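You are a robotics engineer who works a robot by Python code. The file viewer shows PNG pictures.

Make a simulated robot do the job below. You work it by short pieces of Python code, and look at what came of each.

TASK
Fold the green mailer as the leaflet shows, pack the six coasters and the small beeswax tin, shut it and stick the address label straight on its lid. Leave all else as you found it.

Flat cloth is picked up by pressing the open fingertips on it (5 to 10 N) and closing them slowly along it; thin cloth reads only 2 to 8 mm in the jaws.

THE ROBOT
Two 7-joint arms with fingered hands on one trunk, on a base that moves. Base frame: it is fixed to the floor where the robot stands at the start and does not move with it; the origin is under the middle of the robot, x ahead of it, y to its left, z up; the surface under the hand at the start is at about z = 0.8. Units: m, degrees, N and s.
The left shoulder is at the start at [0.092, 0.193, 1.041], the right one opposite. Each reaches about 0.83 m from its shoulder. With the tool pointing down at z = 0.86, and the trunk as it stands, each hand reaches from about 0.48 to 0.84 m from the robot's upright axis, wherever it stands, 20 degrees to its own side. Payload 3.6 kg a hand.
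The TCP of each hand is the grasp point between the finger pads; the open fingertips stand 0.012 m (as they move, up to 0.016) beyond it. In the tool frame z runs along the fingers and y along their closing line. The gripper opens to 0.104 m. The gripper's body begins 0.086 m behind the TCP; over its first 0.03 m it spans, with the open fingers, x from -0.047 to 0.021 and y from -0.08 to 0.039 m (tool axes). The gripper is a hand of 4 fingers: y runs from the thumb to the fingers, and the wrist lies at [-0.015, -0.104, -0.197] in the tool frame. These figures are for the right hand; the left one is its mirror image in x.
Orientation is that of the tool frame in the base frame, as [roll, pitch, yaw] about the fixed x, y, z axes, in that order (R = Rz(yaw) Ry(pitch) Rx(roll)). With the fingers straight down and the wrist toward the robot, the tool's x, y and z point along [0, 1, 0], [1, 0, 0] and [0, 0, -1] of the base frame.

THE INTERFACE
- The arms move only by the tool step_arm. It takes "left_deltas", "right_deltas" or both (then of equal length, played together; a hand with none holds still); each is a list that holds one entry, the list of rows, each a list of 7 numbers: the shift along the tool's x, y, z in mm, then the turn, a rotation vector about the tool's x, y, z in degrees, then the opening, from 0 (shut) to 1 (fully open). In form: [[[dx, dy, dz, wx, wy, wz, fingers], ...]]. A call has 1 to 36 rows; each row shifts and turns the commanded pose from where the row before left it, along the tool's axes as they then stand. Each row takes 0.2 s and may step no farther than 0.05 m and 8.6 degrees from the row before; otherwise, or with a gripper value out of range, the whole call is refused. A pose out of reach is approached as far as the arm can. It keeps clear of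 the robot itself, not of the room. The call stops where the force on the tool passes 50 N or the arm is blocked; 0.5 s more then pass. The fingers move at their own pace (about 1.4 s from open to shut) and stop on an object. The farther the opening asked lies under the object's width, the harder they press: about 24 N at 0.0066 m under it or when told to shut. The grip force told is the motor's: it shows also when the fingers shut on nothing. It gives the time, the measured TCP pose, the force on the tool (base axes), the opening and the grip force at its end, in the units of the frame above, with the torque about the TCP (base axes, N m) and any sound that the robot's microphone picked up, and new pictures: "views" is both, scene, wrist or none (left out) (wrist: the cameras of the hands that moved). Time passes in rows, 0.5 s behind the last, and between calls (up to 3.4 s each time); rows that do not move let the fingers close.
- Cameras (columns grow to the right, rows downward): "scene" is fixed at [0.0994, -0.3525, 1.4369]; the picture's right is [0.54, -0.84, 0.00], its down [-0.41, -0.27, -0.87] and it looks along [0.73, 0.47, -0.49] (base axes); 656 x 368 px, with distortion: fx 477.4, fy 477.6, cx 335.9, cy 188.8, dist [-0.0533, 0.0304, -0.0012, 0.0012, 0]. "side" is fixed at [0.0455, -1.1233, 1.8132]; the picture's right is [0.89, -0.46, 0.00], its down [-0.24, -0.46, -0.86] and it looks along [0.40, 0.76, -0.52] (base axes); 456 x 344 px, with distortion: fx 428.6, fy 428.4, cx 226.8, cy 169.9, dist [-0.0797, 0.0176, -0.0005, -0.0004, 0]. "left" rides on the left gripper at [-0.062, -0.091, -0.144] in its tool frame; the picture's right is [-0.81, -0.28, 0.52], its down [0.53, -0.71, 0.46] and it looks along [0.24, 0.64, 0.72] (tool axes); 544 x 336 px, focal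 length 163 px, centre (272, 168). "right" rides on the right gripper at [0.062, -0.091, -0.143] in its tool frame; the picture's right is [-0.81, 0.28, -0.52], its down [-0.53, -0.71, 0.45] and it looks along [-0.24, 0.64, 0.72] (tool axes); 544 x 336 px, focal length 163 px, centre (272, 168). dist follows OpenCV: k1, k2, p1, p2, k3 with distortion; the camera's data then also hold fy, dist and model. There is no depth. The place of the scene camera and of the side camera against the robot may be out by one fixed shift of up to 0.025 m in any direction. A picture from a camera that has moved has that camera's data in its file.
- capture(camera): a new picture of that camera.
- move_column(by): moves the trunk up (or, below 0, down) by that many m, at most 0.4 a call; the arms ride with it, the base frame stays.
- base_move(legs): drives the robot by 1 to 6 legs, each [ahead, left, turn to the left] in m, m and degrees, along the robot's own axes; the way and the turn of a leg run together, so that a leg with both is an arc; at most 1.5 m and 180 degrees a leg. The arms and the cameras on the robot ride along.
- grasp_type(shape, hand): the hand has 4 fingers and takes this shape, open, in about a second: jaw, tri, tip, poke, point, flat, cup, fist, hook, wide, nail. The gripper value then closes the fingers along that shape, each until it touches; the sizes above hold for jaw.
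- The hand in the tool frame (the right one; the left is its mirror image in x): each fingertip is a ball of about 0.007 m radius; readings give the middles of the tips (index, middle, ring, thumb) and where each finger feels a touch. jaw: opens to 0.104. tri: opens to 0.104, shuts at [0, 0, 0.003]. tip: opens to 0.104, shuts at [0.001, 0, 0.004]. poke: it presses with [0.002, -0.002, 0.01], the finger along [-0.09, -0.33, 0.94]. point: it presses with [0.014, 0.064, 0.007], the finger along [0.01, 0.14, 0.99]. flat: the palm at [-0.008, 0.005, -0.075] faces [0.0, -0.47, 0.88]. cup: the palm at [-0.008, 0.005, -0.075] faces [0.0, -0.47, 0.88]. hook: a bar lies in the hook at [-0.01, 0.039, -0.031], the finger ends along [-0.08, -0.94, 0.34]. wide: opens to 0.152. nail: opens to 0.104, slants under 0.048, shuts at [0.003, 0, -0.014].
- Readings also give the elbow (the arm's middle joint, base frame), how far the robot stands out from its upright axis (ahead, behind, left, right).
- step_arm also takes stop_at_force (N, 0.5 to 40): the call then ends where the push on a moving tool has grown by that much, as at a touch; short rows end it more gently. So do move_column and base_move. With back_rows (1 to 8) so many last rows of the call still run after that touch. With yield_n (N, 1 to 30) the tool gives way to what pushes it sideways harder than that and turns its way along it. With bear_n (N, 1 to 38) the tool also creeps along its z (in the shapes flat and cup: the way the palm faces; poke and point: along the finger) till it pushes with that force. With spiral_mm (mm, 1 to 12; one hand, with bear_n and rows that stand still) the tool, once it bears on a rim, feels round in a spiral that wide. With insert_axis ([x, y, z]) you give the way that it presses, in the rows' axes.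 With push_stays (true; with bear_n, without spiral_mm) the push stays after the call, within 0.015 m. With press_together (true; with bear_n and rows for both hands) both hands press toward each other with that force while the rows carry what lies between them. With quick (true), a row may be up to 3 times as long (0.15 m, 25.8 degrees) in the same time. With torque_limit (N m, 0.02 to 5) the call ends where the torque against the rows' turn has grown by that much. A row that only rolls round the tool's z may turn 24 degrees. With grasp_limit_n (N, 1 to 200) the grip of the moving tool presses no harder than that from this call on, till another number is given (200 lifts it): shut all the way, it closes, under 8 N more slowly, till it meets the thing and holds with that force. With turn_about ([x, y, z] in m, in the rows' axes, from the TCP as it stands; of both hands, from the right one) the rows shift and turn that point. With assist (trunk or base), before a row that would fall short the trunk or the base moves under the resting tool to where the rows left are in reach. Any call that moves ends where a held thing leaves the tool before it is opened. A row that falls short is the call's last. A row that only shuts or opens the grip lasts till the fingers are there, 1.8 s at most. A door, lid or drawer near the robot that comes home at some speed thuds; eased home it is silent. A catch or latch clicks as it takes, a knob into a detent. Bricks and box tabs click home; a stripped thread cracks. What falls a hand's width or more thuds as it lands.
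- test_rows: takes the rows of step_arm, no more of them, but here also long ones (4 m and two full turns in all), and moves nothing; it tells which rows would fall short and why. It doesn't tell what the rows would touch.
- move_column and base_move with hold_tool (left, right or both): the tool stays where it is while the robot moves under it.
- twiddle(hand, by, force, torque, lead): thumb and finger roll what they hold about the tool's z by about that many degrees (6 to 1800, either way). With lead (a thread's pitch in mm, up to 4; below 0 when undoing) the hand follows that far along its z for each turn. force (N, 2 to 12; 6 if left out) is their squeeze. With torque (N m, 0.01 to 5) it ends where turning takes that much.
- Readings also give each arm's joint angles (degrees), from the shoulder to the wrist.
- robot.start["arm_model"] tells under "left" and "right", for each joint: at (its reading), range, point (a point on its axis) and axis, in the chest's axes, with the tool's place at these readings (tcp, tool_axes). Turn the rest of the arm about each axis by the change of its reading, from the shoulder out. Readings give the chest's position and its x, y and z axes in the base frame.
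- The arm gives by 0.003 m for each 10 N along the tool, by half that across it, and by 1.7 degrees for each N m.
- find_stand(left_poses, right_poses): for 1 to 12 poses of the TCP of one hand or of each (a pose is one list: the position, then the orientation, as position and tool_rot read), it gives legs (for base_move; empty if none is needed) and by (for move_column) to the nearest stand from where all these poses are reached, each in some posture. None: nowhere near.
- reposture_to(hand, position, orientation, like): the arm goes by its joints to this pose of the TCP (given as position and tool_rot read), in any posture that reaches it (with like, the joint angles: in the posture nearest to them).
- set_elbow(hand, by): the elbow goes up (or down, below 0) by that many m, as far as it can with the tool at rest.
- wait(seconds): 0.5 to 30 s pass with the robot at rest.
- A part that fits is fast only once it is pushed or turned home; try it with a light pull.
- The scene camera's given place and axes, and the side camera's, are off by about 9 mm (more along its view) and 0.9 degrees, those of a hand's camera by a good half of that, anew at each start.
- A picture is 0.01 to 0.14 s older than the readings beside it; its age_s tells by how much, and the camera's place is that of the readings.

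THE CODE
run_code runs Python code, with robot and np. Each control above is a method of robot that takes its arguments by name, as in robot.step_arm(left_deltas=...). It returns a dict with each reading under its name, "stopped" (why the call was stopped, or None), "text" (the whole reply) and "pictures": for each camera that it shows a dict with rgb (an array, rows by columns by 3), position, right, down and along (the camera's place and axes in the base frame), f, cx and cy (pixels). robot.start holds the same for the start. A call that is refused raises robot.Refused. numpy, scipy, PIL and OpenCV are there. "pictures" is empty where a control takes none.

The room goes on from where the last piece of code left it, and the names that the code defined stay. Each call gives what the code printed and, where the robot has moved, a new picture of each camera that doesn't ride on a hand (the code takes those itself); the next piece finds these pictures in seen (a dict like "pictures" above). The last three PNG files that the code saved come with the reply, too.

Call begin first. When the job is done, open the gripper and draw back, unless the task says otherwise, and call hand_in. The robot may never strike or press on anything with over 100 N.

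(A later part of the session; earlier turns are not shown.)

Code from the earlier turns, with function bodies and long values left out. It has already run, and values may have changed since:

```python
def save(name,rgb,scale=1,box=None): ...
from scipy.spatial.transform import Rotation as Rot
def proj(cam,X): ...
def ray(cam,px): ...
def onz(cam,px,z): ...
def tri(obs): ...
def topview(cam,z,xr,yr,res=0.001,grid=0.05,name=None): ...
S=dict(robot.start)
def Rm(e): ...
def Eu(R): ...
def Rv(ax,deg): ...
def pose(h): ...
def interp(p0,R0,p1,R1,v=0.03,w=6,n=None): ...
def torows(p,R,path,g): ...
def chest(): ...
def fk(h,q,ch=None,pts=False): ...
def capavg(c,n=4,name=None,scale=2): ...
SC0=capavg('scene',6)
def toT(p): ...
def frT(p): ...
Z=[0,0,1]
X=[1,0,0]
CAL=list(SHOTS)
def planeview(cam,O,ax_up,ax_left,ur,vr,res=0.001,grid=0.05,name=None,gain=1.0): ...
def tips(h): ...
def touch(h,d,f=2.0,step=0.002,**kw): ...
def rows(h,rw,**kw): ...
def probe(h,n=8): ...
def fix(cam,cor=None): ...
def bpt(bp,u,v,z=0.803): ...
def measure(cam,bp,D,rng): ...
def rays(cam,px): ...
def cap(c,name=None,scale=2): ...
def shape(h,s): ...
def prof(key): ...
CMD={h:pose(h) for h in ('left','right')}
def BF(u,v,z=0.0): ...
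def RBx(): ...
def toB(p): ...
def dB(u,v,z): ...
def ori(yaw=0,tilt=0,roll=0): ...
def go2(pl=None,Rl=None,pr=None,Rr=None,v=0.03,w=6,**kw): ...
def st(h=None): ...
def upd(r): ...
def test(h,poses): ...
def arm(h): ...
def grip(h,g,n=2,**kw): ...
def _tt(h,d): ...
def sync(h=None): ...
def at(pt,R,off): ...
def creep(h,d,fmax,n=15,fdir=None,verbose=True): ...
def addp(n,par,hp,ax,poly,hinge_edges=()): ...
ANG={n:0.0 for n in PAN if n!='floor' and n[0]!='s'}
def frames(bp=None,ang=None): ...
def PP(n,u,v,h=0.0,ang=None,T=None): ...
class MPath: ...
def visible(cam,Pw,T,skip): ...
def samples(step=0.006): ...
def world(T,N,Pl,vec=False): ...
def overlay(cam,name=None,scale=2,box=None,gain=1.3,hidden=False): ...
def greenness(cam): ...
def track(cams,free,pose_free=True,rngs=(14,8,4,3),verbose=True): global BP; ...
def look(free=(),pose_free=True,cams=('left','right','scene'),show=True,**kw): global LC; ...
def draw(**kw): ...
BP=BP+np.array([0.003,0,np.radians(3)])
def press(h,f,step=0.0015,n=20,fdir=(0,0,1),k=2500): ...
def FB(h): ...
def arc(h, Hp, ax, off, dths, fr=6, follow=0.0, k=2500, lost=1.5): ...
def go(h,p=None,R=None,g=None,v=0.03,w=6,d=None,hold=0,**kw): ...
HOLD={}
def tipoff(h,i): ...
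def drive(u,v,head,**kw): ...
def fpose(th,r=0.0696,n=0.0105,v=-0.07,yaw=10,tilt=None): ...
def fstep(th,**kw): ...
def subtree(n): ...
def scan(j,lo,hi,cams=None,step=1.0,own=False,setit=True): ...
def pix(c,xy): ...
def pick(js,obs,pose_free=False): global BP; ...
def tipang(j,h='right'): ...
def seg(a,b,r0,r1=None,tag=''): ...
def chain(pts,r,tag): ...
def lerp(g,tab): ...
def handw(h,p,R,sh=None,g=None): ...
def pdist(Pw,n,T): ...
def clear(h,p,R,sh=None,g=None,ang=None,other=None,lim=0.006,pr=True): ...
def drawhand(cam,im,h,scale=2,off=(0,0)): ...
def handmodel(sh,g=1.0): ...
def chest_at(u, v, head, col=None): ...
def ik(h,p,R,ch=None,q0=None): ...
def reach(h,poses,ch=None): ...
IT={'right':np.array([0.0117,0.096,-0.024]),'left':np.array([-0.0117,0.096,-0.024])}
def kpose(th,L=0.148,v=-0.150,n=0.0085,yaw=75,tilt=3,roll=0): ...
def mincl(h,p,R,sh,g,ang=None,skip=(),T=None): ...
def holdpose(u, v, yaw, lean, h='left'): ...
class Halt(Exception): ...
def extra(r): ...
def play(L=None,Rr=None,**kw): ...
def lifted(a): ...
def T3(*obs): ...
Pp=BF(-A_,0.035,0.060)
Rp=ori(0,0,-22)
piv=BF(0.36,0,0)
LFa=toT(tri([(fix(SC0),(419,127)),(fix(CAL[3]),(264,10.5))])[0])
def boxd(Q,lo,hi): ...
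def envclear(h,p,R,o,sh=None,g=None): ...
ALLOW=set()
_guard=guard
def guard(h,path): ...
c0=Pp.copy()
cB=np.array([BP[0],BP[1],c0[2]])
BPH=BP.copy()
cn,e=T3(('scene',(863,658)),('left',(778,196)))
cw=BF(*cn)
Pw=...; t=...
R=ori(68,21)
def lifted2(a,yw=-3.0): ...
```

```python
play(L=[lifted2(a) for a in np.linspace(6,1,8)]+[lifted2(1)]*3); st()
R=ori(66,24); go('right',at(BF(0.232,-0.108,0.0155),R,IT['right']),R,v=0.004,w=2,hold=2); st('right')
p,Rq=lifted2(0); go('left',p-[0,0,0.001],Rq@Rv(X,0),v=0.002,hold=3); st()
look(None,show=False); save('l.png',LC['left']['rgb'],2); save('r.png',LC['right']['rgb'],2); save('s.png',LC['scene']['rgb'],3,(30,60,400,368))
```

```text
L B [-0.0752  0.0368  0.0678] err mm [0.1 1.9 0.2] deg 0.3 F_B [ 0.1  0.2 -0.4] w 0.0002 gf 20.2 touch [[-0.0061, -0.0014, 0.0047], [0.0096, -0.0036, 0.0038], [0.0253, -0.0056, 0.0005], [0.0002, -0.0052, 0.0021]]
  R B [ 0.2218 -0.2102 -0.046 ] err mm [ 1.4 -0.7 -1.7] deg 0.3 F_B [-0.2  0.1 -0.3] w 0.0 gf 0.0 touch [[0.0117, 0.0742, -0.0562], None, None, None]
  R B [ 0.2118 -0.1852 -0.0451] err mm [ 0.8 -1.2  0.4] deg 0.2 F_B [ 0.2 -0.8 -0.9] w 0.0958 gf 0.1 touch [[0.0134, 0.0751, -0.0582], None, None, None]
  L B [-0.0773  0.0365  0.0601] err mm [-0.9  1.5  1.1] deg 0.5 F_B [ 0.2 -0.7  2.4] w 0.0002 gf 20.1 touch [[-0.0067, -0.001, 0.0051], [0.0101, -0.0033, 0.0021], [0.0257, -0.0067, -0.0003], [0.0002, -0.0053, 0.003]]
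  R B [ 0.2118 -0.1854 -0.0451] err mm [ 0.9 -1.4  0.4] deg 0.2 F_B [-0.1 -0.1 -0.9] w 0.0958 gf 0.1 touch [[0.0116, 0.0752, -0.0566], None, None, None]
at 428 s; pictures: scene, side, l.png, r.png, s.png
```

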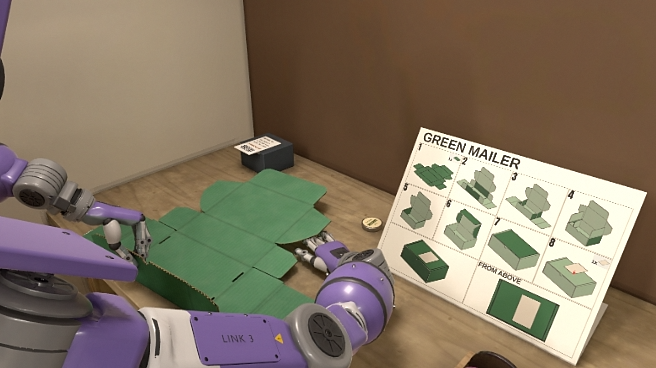

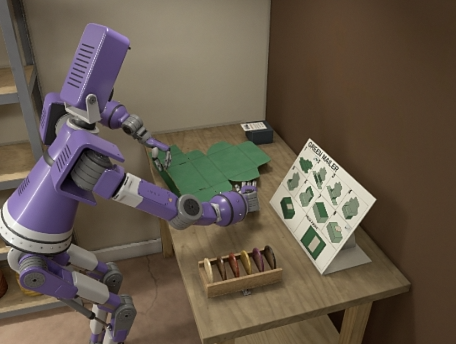

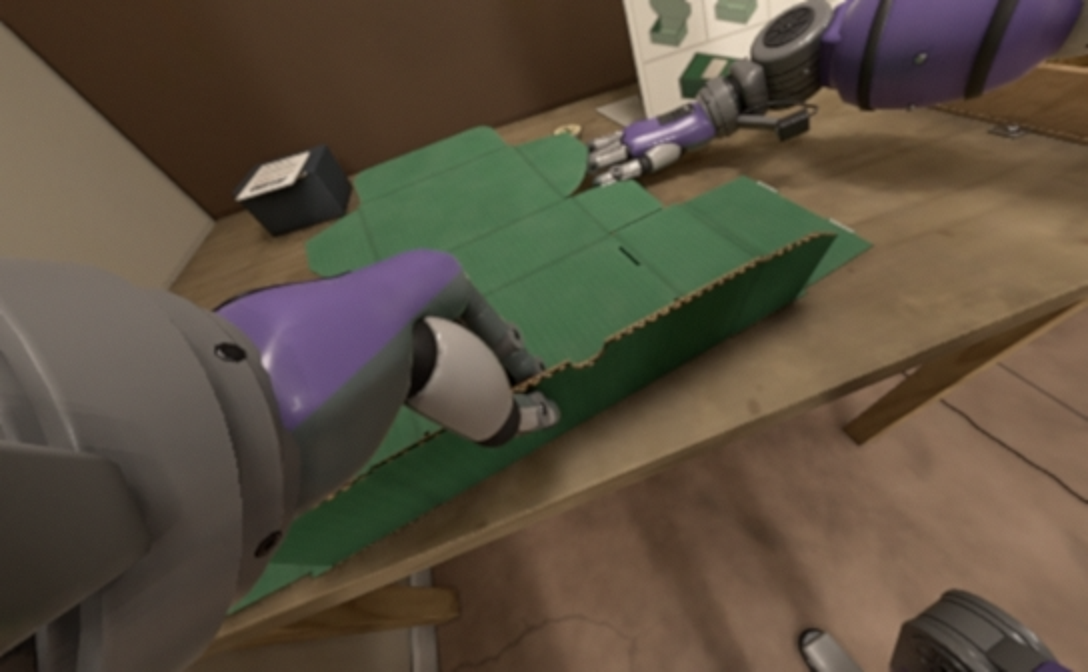

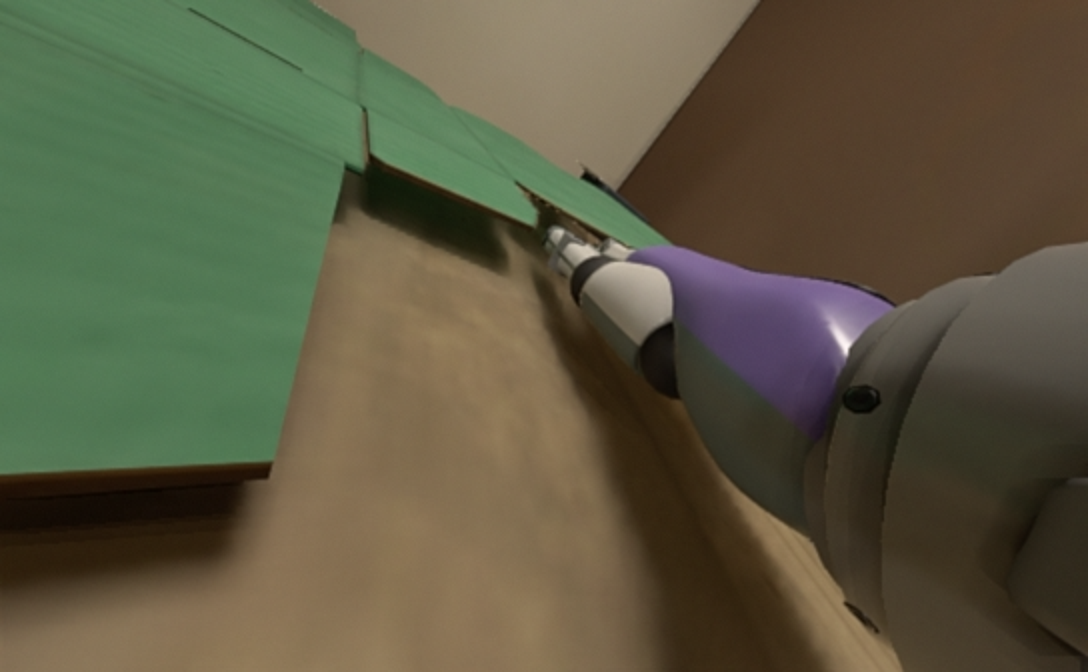

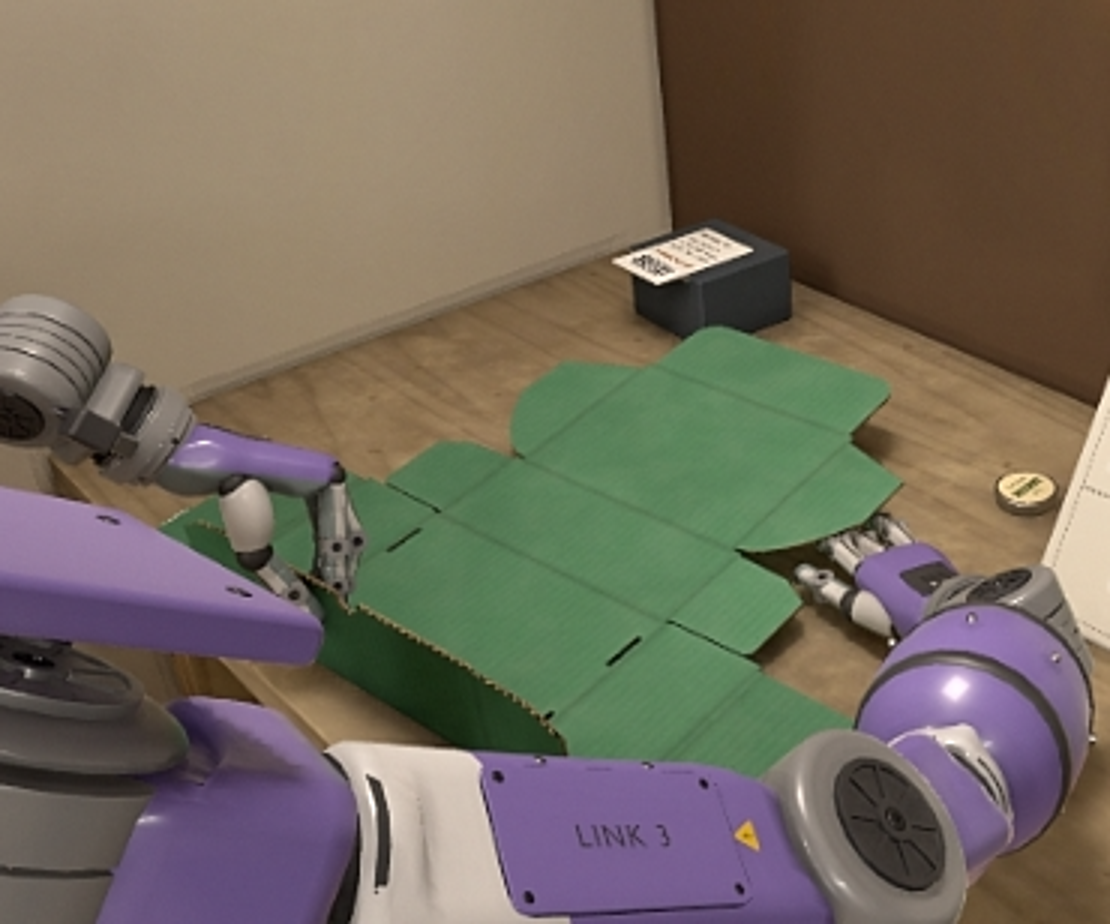

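```python
R=ori(64,35); p=at(BF(0.222,-0.10,0.062),R,IT['right'])
reach('right',[(p,R)]); Pw,r,t=handw('right',p,R); print((Pw[:,2]-r-0.8).min(),t[np.argmin(Pw[:,2]-r)])
go('right',p,R,v=0.005,w=1.5,hold=2); st(); arm('right')
HOLD['left']=False
grip('left',0.12,3); grip('left',0.35,3,grasp_limit_n=200); st()
look(None,show=False); save('l.png',LC['left']['rgb'],2); save('r.png',LC['right']['rgb'],2); save('s.png',LC['scene']['rgb'],3,(30,60,400,368))
```

```text
r [ 81.  26. -66.  54. 141. -31. -91.] err 0.0 elbT [ 0.44 -0.05  0.98] wrT [0.68 0.08 0.89]
0.02610247931577292 cam
  L B [-0.0773  0.0367  0.0603] err mm [-0.9  1.7  1.3] deg 0.4 F_B [-0.5 -0.7  2.4] w 0.0002 gf 19.9 touch [[-0.0055, -0.001, 0.0052], [0.0103, -0.0045, 0.0044], [0.0255, -0.0067, -0.0002], [0.0004, -0.0048, 0.0024]]
  R B [ 0.2047 -0.1636 -0.0145] err mm [ 0.7 -0.2 -1.8] deg 0.3 F_B [ 0.3  0.1 -0.9] w 0.0958 gf 0.0 touch [[0.0141, 0.0759, -0.0549], None, None, None]
  right q [73.7, 21.9, -46.7, 53.8, 116.8, -37.7, -81.8] elbowT [ 0.422 -0.034  0.954]
  L B [-0.0758  0.0362  0.0594] err mm [0.6 1.2 0.4] deg 0.3 F_B [-0.2 -0.1 -0.3] w 0.0355 gf 0.1 touch None
  R B [ 0.2047 -0.1635 -0.0146] err mm [ 0.6 -0.1 -1.9] deg 0.4 F_B [ 0.  -0.2 -0.5] w 0.0002 gf 0.0 touch [None, [-0.0085, 0.0782, -0.0581], None, None]
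at 433 s; pictures: scene, side, l.png, r.png, s.png
```

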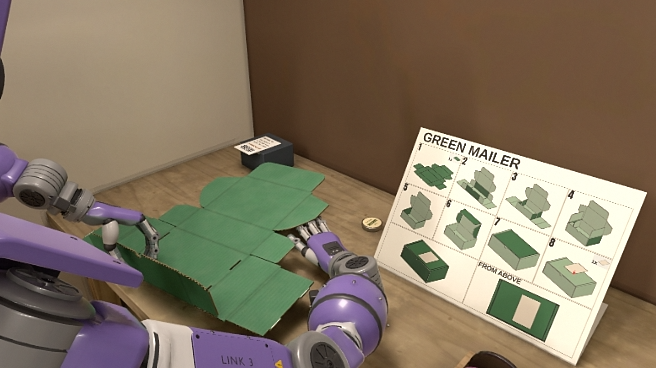

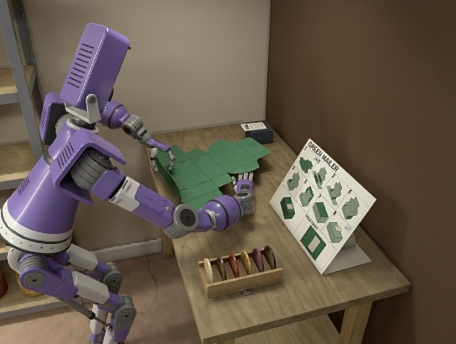

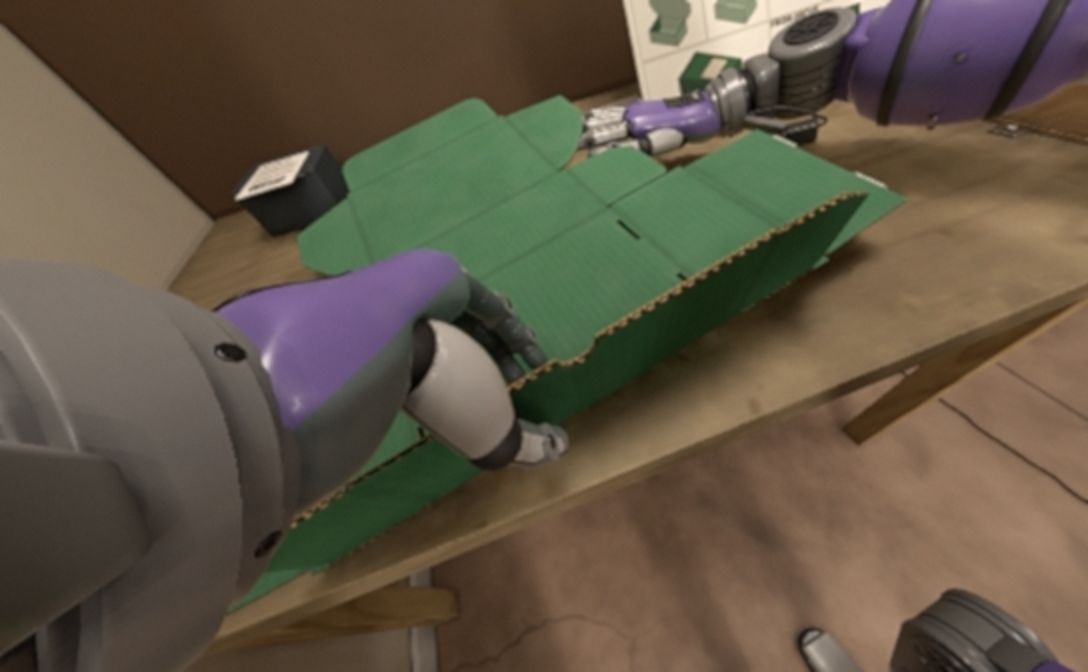

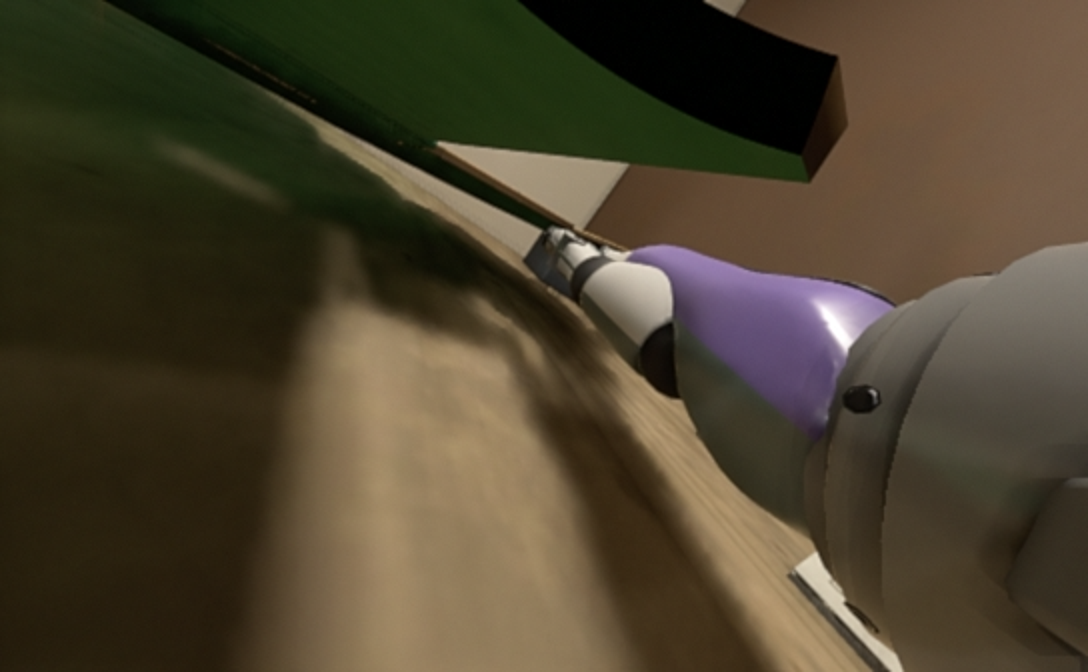

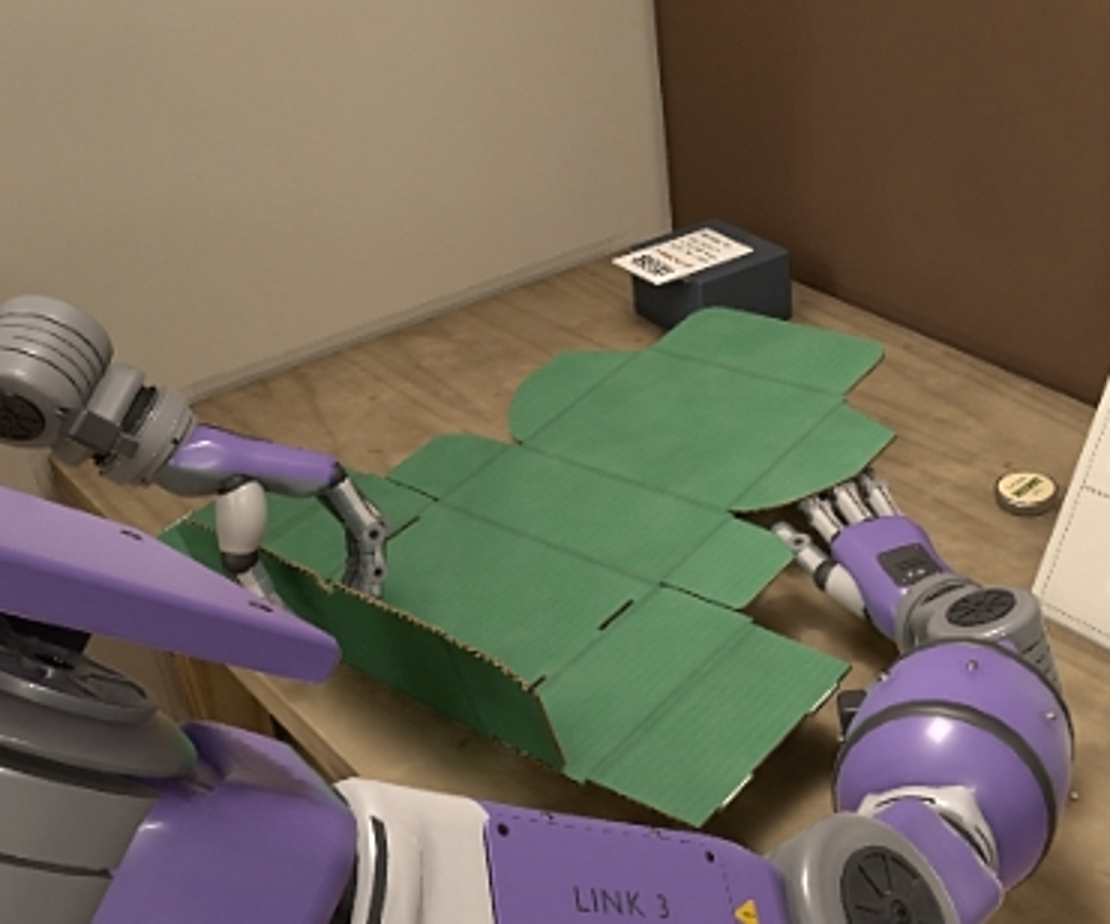

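```python
a,e=T3(('scene',(662,584)),('left',(609,207))); print('floor BR',a,e)
b,e=T3(('scene',(851,666)),('left',(758,131))); print('inner far',b,e)
c,e=T3(('scene',(699,826)),('left',(906,199))); print('inner near',c,e)
d,e=T3(('scene',(893,436)),('left',(562,95))); print('flap',d,e)
print('yaw',np.degrees(np.arctan2(*(b-c)[[1,0]])))
go('left',d=[0,0,0.075],v=0.01); st('left')
R=ori(69,35); go('right',at(BF(0.226,-0.10,0.062),R,IT['right']),R,v=0.004,w=1,hold=2); st('right'); arm('right')
look(None,show=False); save('l.png',LC['left']['rgb'],2); save('r.png',LC['right']['rgb'],2); save('s.png',LC['scene']['rgb'],3,(30,60,400,368))
```

```text
floor BR [ 0.0887 -0.0991  0.0478] [0.45, 0.5]
inner far [ 0.0941 -0.2662  0.0633] [0.74, 0.7]
inner near [-0.0433 -0.2792  0.0473] [0.35, 0.38]
flap [ 0.2802 -0.1399  0.0927] [0.27, 0.27]
yaw 5.4150695222803655
  L B [-0.0765  0.0366  0.135 ] err mm [-0.1  1.6  1. ] deg 0.3 F_B [-0.1  0.9 -1. ] w 0.0355 gf 0.1 touch None
  R B [ 0.2143 -0.1628 -0.014 ] err mm [ 0.6  1.9 -1.3] deg 0.1 F_B [-0.2  0.2 -0.3] w 0.0961 gf 0.0 touch [[0.0138, 0.0793, -0.053], None, None, None]
  right q [78.7, 16.9, -44.0, 39.6, 119.7, -48.8, -90.9] elbowT [ 0.441 -0.007  0.971]
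at 437 s; pictures: scene, side, l.png, r.png, s.png
```

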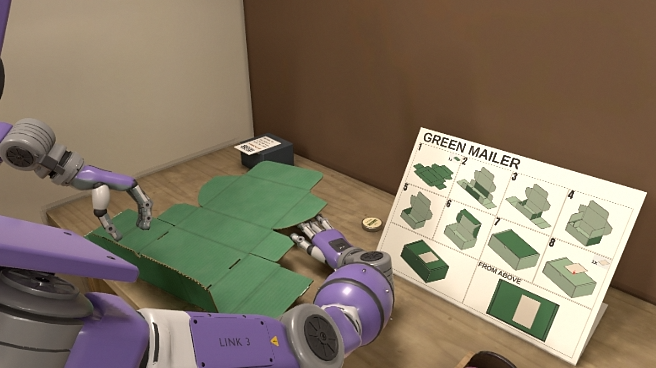

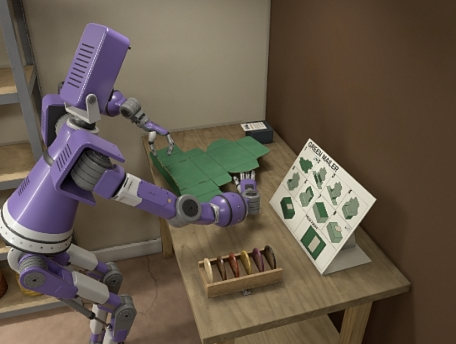

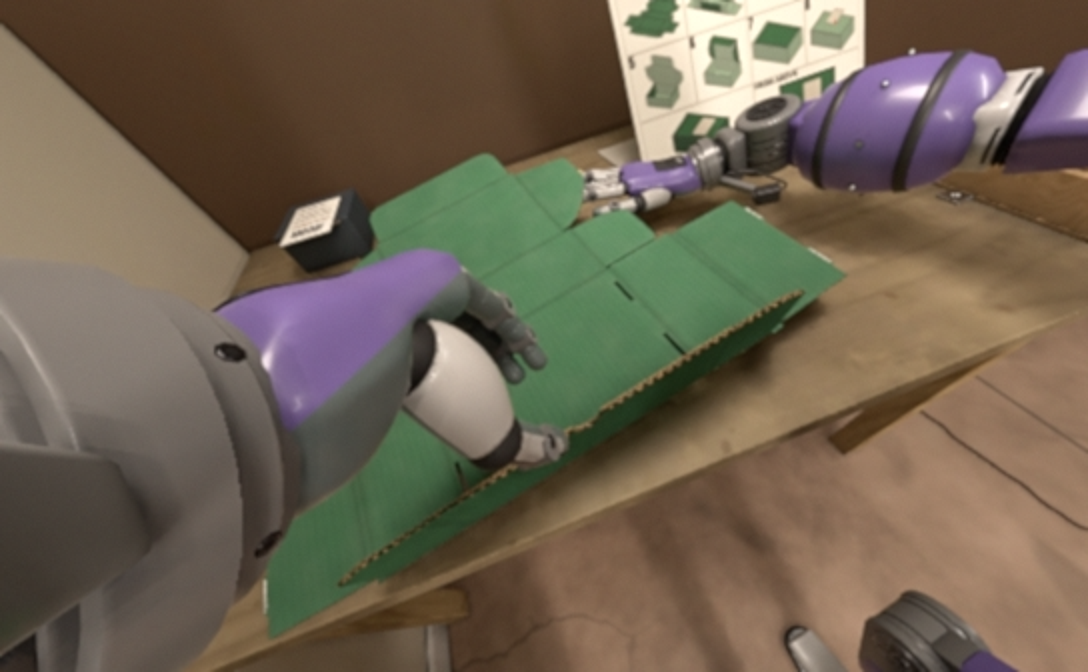

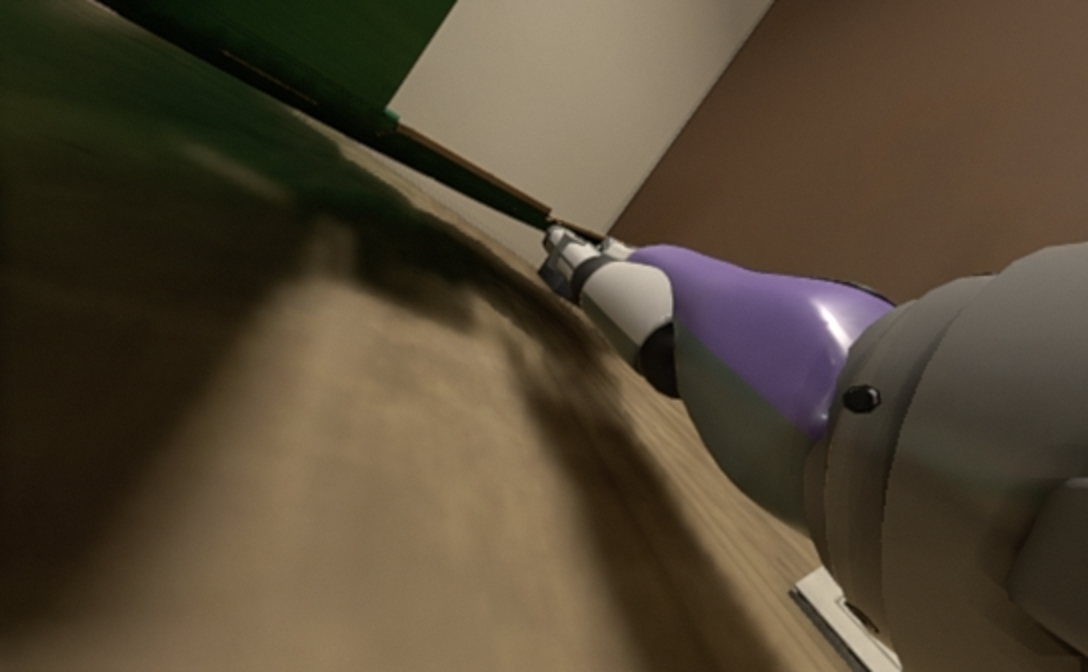

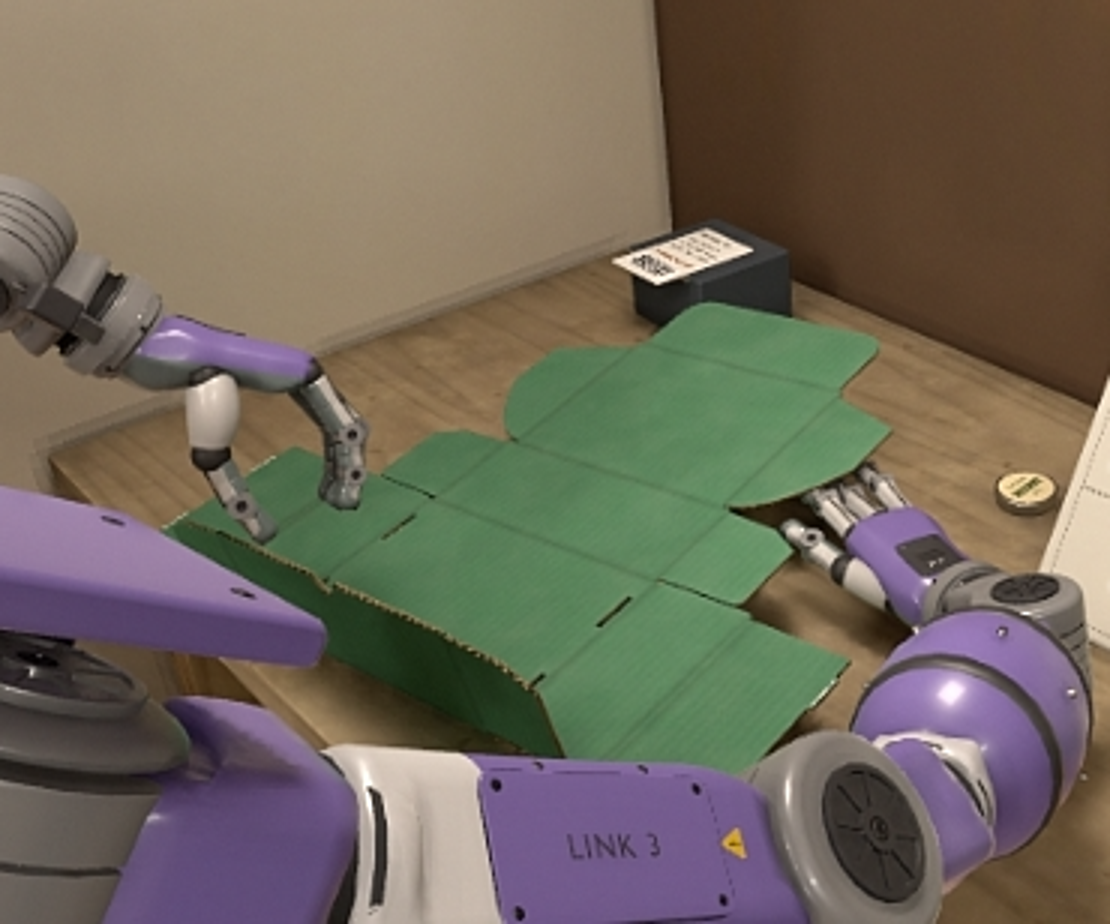

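```python
BP[:2]=BF(0.001,0.014)[:2]; BP[2]+=np.radians(5.7)
ph,Rh=holdpose(0.0,0.0,-75,0)
go('left',ph+[0,0,0.125],Rh,g=0.9); arm('left')
go('left',ph+[0,0,0.04],Rh,v=0.012,hold=2); st()
for dz in (0.025,0.012,0.003):
    go('left',ph+[0,0,dz],Rh,v=0.003,hold=3); st()
press('left',17)
ANG['K']=24; ANG['dr']=15; ANG['lid']=3; look(None)
```

```text
left q [114.6, 61.3, -86.6, 107.0, 108.2, -58.5, -36.2] elbowT [0.248 0.69  1.14 ]
  L B [0.0001 0.0038 0.0538] err mm [0.1 3.8 0.3] deg 0.5 F_B [-0.1  0.1 -0.1] w 0.0944 gf 0.0 touch None
  R B [ 0.1947 -0.1973 -0.0141] err mm [ 0.8  1.6 -1.4] deg 0.2 F_B [ 0.   0.1 -0.4] w 0.0001 gf 0.0 touch [[0.0128, 0.0755, -0.0485], None, None, None]
  L B [0.0006 0.0024 0.0408] err mm [0.6 2.4 2.3] deg 0.5 F_B [0.3 0.1 0.6] w 0.0944 gf 0.0 touch None
  R B [ 0.1947 -0.1972 -0.0141] err mm [ 0.8  1.7 -1.4] deg 0.2 F_B [ 0.1 -0.4 -0.7] w 0.0001 gf 0.0 touch [[0.015, 0.0782, -0.0524], None, None, None]
  L B [0.0013 0.0013 0.0273] err mm [1.3 1.3 1.8] deg 0.9 F_B [0.7 0.3 3.7] w 0.0948 gf 0.0 touch [None, [0.0162, 0.0554, 0.0118], None, None]
  R B [ 0.1935 -0.1992 -0.0147] err mm [-0.3 -0.2 -2. ] deg 0.2 F_B [-0.5  0.  -2. ] w 0.0963 gf 0.1 touch [[0.0151, 0.0787, -0.054], None, None, None]
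  L B [0.0013 0.0038 0.0185] err mm [1.3 3.8 2. ] deg 0.9 F_B [1.  0.1 5.2] w 0.094 gf 0.1 touch [None, [0.0146, 0.0564, 0.0118], None, None]
  R B [ 0.1936 -0.199  -0.0145] err mm [-0.2  0.  -1.8] deg 0.1 F_B [ 0.2 -0.5 -2.3] w 0.0 gf 0.0 touch [[0.0165, 0.0994, -0.0299], None, None, None]
  L B [0.0014 0.0026 0.0147] err mm [ 1.4  2.6 10.9] deg 1.6 F_B [-3.5  4.1 17.1] w 0.0953 gf 0.0 touch [None, [0.0078, 0.0549, 0.0119], None, [-0.0003, -0.0551, 0.009]]
at 456 s; pictures: scene, side, l.png, r.png, s.png
```

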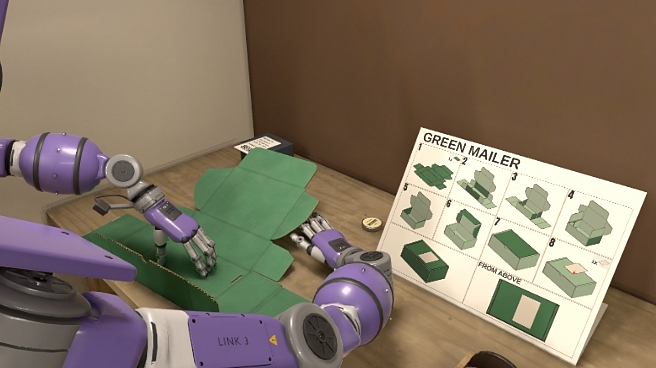

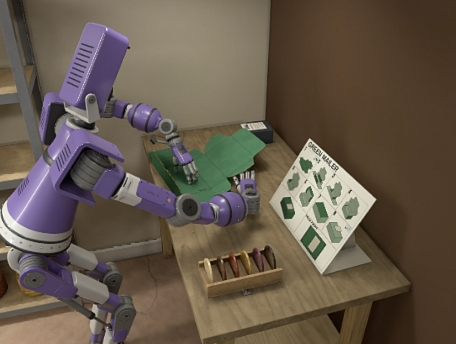

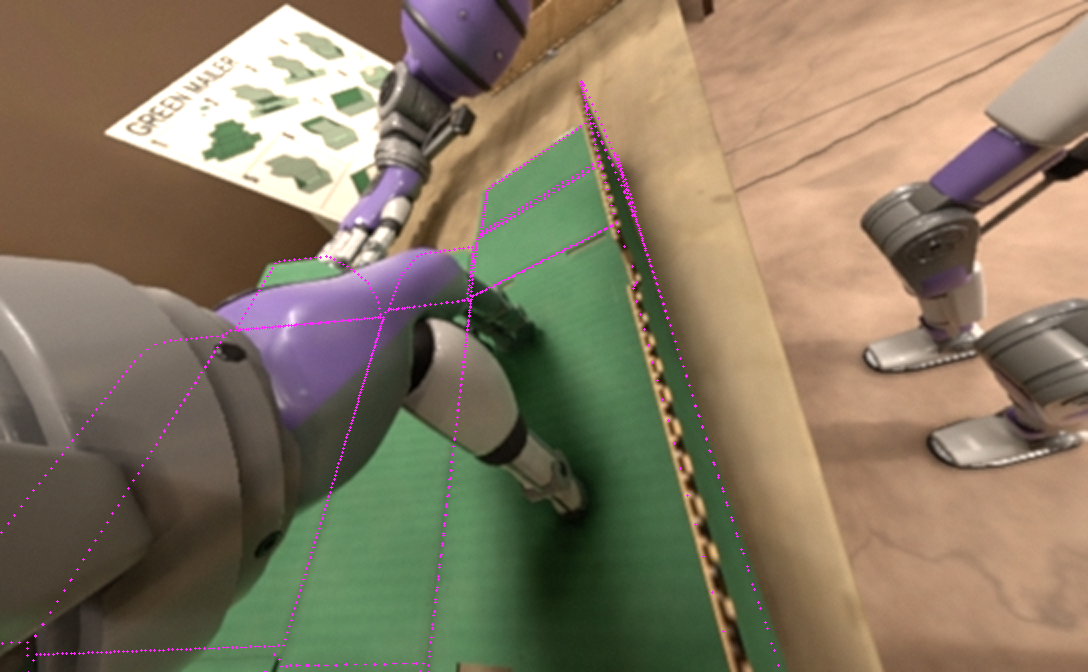

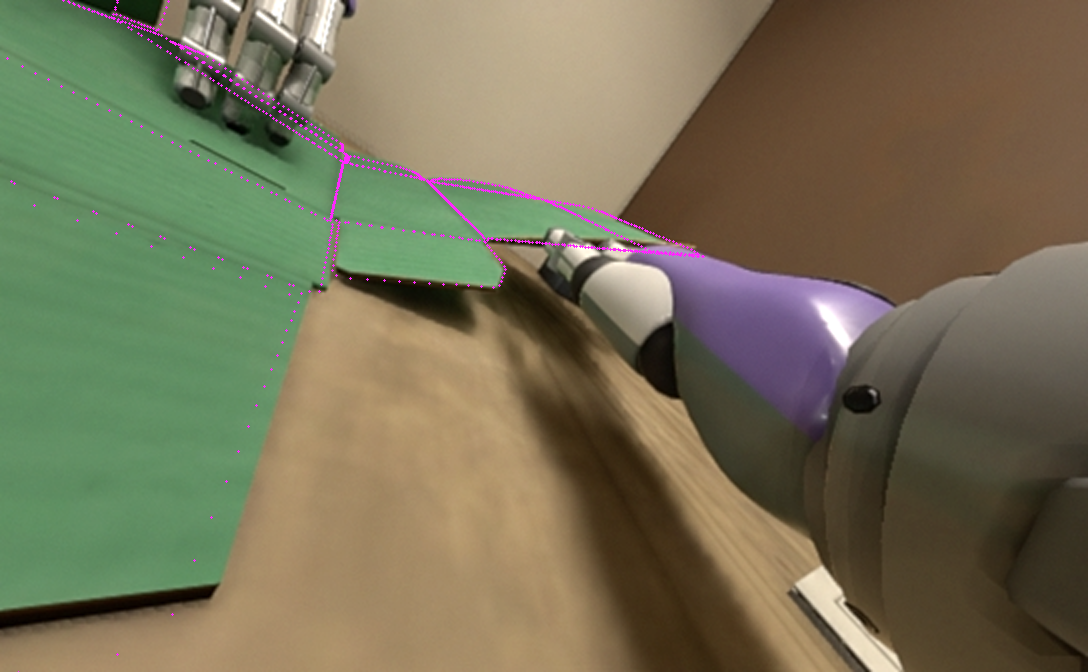

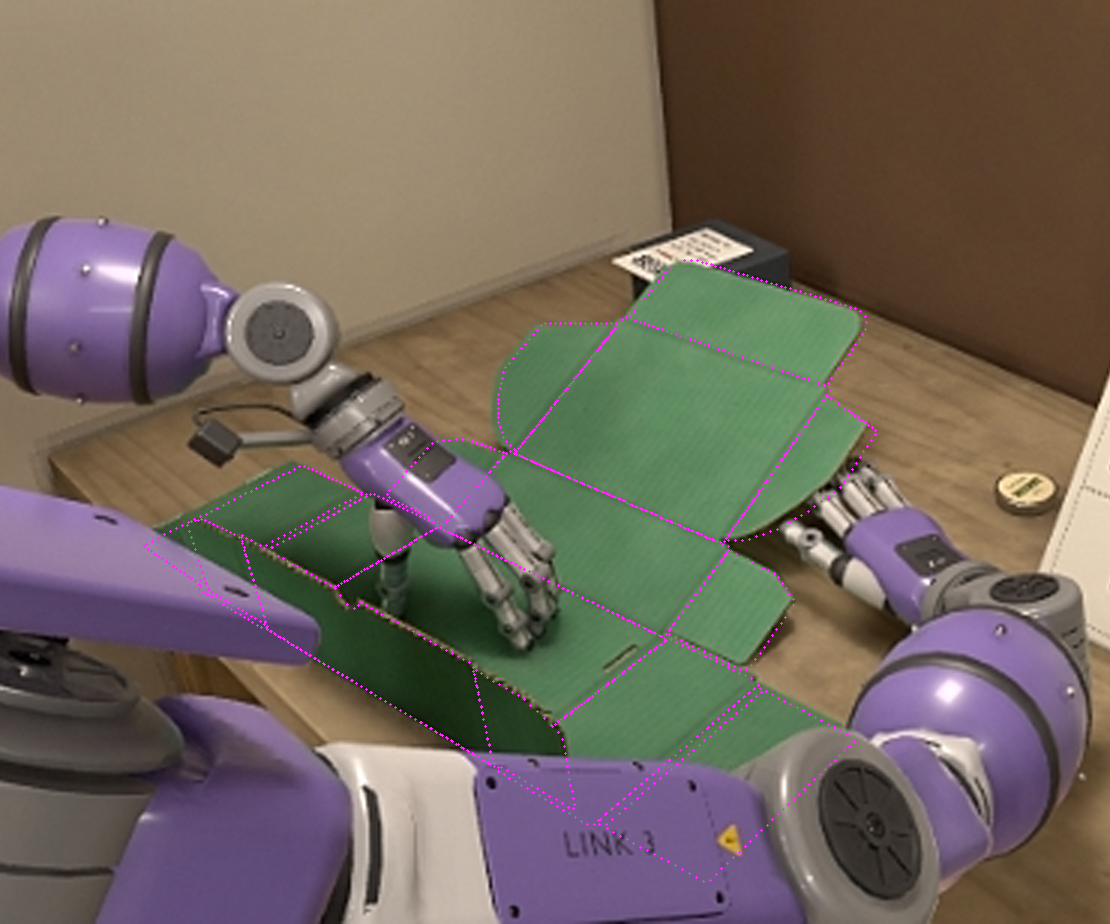

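```python
track(list(LC.values()),['K','lid','dr'],rngs=(5,3,3)); print(toB(tips('right')))
def kp(th,L=0.155,v=-0.128,n=0.0095):
    yaw=np.interp(th,[25,45,70],[63,72,80]); tilt=np.interp(th,[25,60],[33,15])
    return kpose(th,L,v,n,yaw,tilt)
OL=handw('left',*pose('left'))
for th in (27,35,45,60,75,90):
    print(th); clear('right',*kp(th),'flat',ang={'K':th-3,'lid':3,'dr':10},other=OL)
reach('right',[kp(t) for t in (27,35,45,60,75,90,125)])
```

```text
BP [0.5982 0.3441] yaw -0.27 sd [0.2 0.6 0.1] {'K': '22.1~0.3', 'lid': '4.4~0.5', 'dr': '20.6~0.7'} n [142, 185, 251] med 0.45
[[ 0.2077 -0.1421  0.0597]
 [ 0.2333 -0.1422  0.0632]
 [ 0.2484 -0.1615  0.0604]
 [ 0.1613 -0.1689  0.0564]]
27
    index/dr:-7 thumb/dr:-4 thumb_tip/dr:-2 index_tip/dr:0 middle/dr:3
35
    index/dr:-8 index_tip/dr:0 middle/dr:2 thumb/dr:3 thumb_tip/dr:5
45
    index/dr:-8 index_tip/dr:0 middle/dr:3
60
    index/dr:-8 index_tip/dr:0
75
    index/dr:-3 index_tip/dr:0
90
    index/dr:-1 index_tip/dr:0
    r [ 90.  16. -74.  31. 149. -46. -98.] err 0.0 elbT [0.46 0.01 1.01] wrT [0.72 0.09 0.9 ]
    r [ 97.  21. -88.  39. 155. -45. -93.] err 0.0 elbT [ 0.48 -0.01  1.04] wrT [0.73 0.09 0.94]
    r [101.  24. -87.  46. 143. -48. -82.] err 0.0 elbT [ 0.48 -0.03  1.06] wrT [0.73 0.1  0.99]
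    r [106.  29. -85.  57. 128. -52. -67.] err 0.0 elbT [ 0.48 -0.05  1.09] wrT [0.72 0.1  1.05]
    r [106.  34. -85.  69. 126. -52. -63.] err 0.0 elbT [ 0.48 -0.08  1.1 ] wrT [0.7  0.1  1.06]
    r [106.  41. -85.  83. 121. -48. -55.] err 0.0 elbT [ 0.46 -0.12  1.1 ] wrT [0.66 0.09 1.07]
    r [102.  52. -87. 107. 109. -38. -42.] err 0.0 elbT [ 0.43 -0.17  1.09] wrT [0.57 0.08 1.05]
at 456 s; pictures: none, as the robot has not moved
```

```python
def kp(th,L=0.155,n=0.0095):
    yaw=np.interp(th,[25,45,70],[63,74,84]); tilt=np.interp(th,[25,60],[33,15]); v=np.interp(th,[25,60],[-0.135,-0.115])
    return kpose(th,L,v,n,yaw,tilt)
def kgo(a,b,show=True):
    n=max(1,int(abs(b-a)/2.0)); play(Rr=[kp(t) for t in np.linspace(a,b,n+1)[1:]]+[kp(b)]*3)
    F=FB('right')@RBx(); t=np.radians(b); print(b,'Fn %.2f'%(F[0]*np.sin(t)-F[2]*np.cos(t)),F.round(1),S.get('right_touch'),'L',(FB('left')@RBx()).round(1))
go('right',*kp(29),v=0.004,w=2)
for a,b in ((29,40),(40,55),(55,70)): kgo(a,b)
ANG['K']=65; ANG['dr']=10; look(['K','lid','dr'])
```

```text
40 Fn 2.00 [-0.3 -2.8 -2.9] [[0.0172, 0.1012, -0.032], None, None, [0.0398, 0.0629, -0.0483]] L [ 0.8  1.1 16.3]
55 Fn 2.17 [ 1.5 -4.5 -1.6] [[0.0172, 0.1047, -0.0269], None, None, [0.0489, 0.0626, -0.0489]] L [ 0.4  1.3 16.2]
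70 Fn 2.48 [ 1.6 -4.9 -2.9] [[0.0151, 0.1039, -0.0223], None, None, [0.0498, 0.0602, -0.047]] L [ 0.2  2.  15.5]
BP [0.596  0.3478] yaw 2.11 sd [0.1 0.2 0. ] {'K': '63.3~0.3', 'lid': '5.5~0.5', 'dr': '45.4~0.5'} n [111, 286, 204] med 0.51
at 464 s; pictures: scene, side, l.png, r.png, s.png
```

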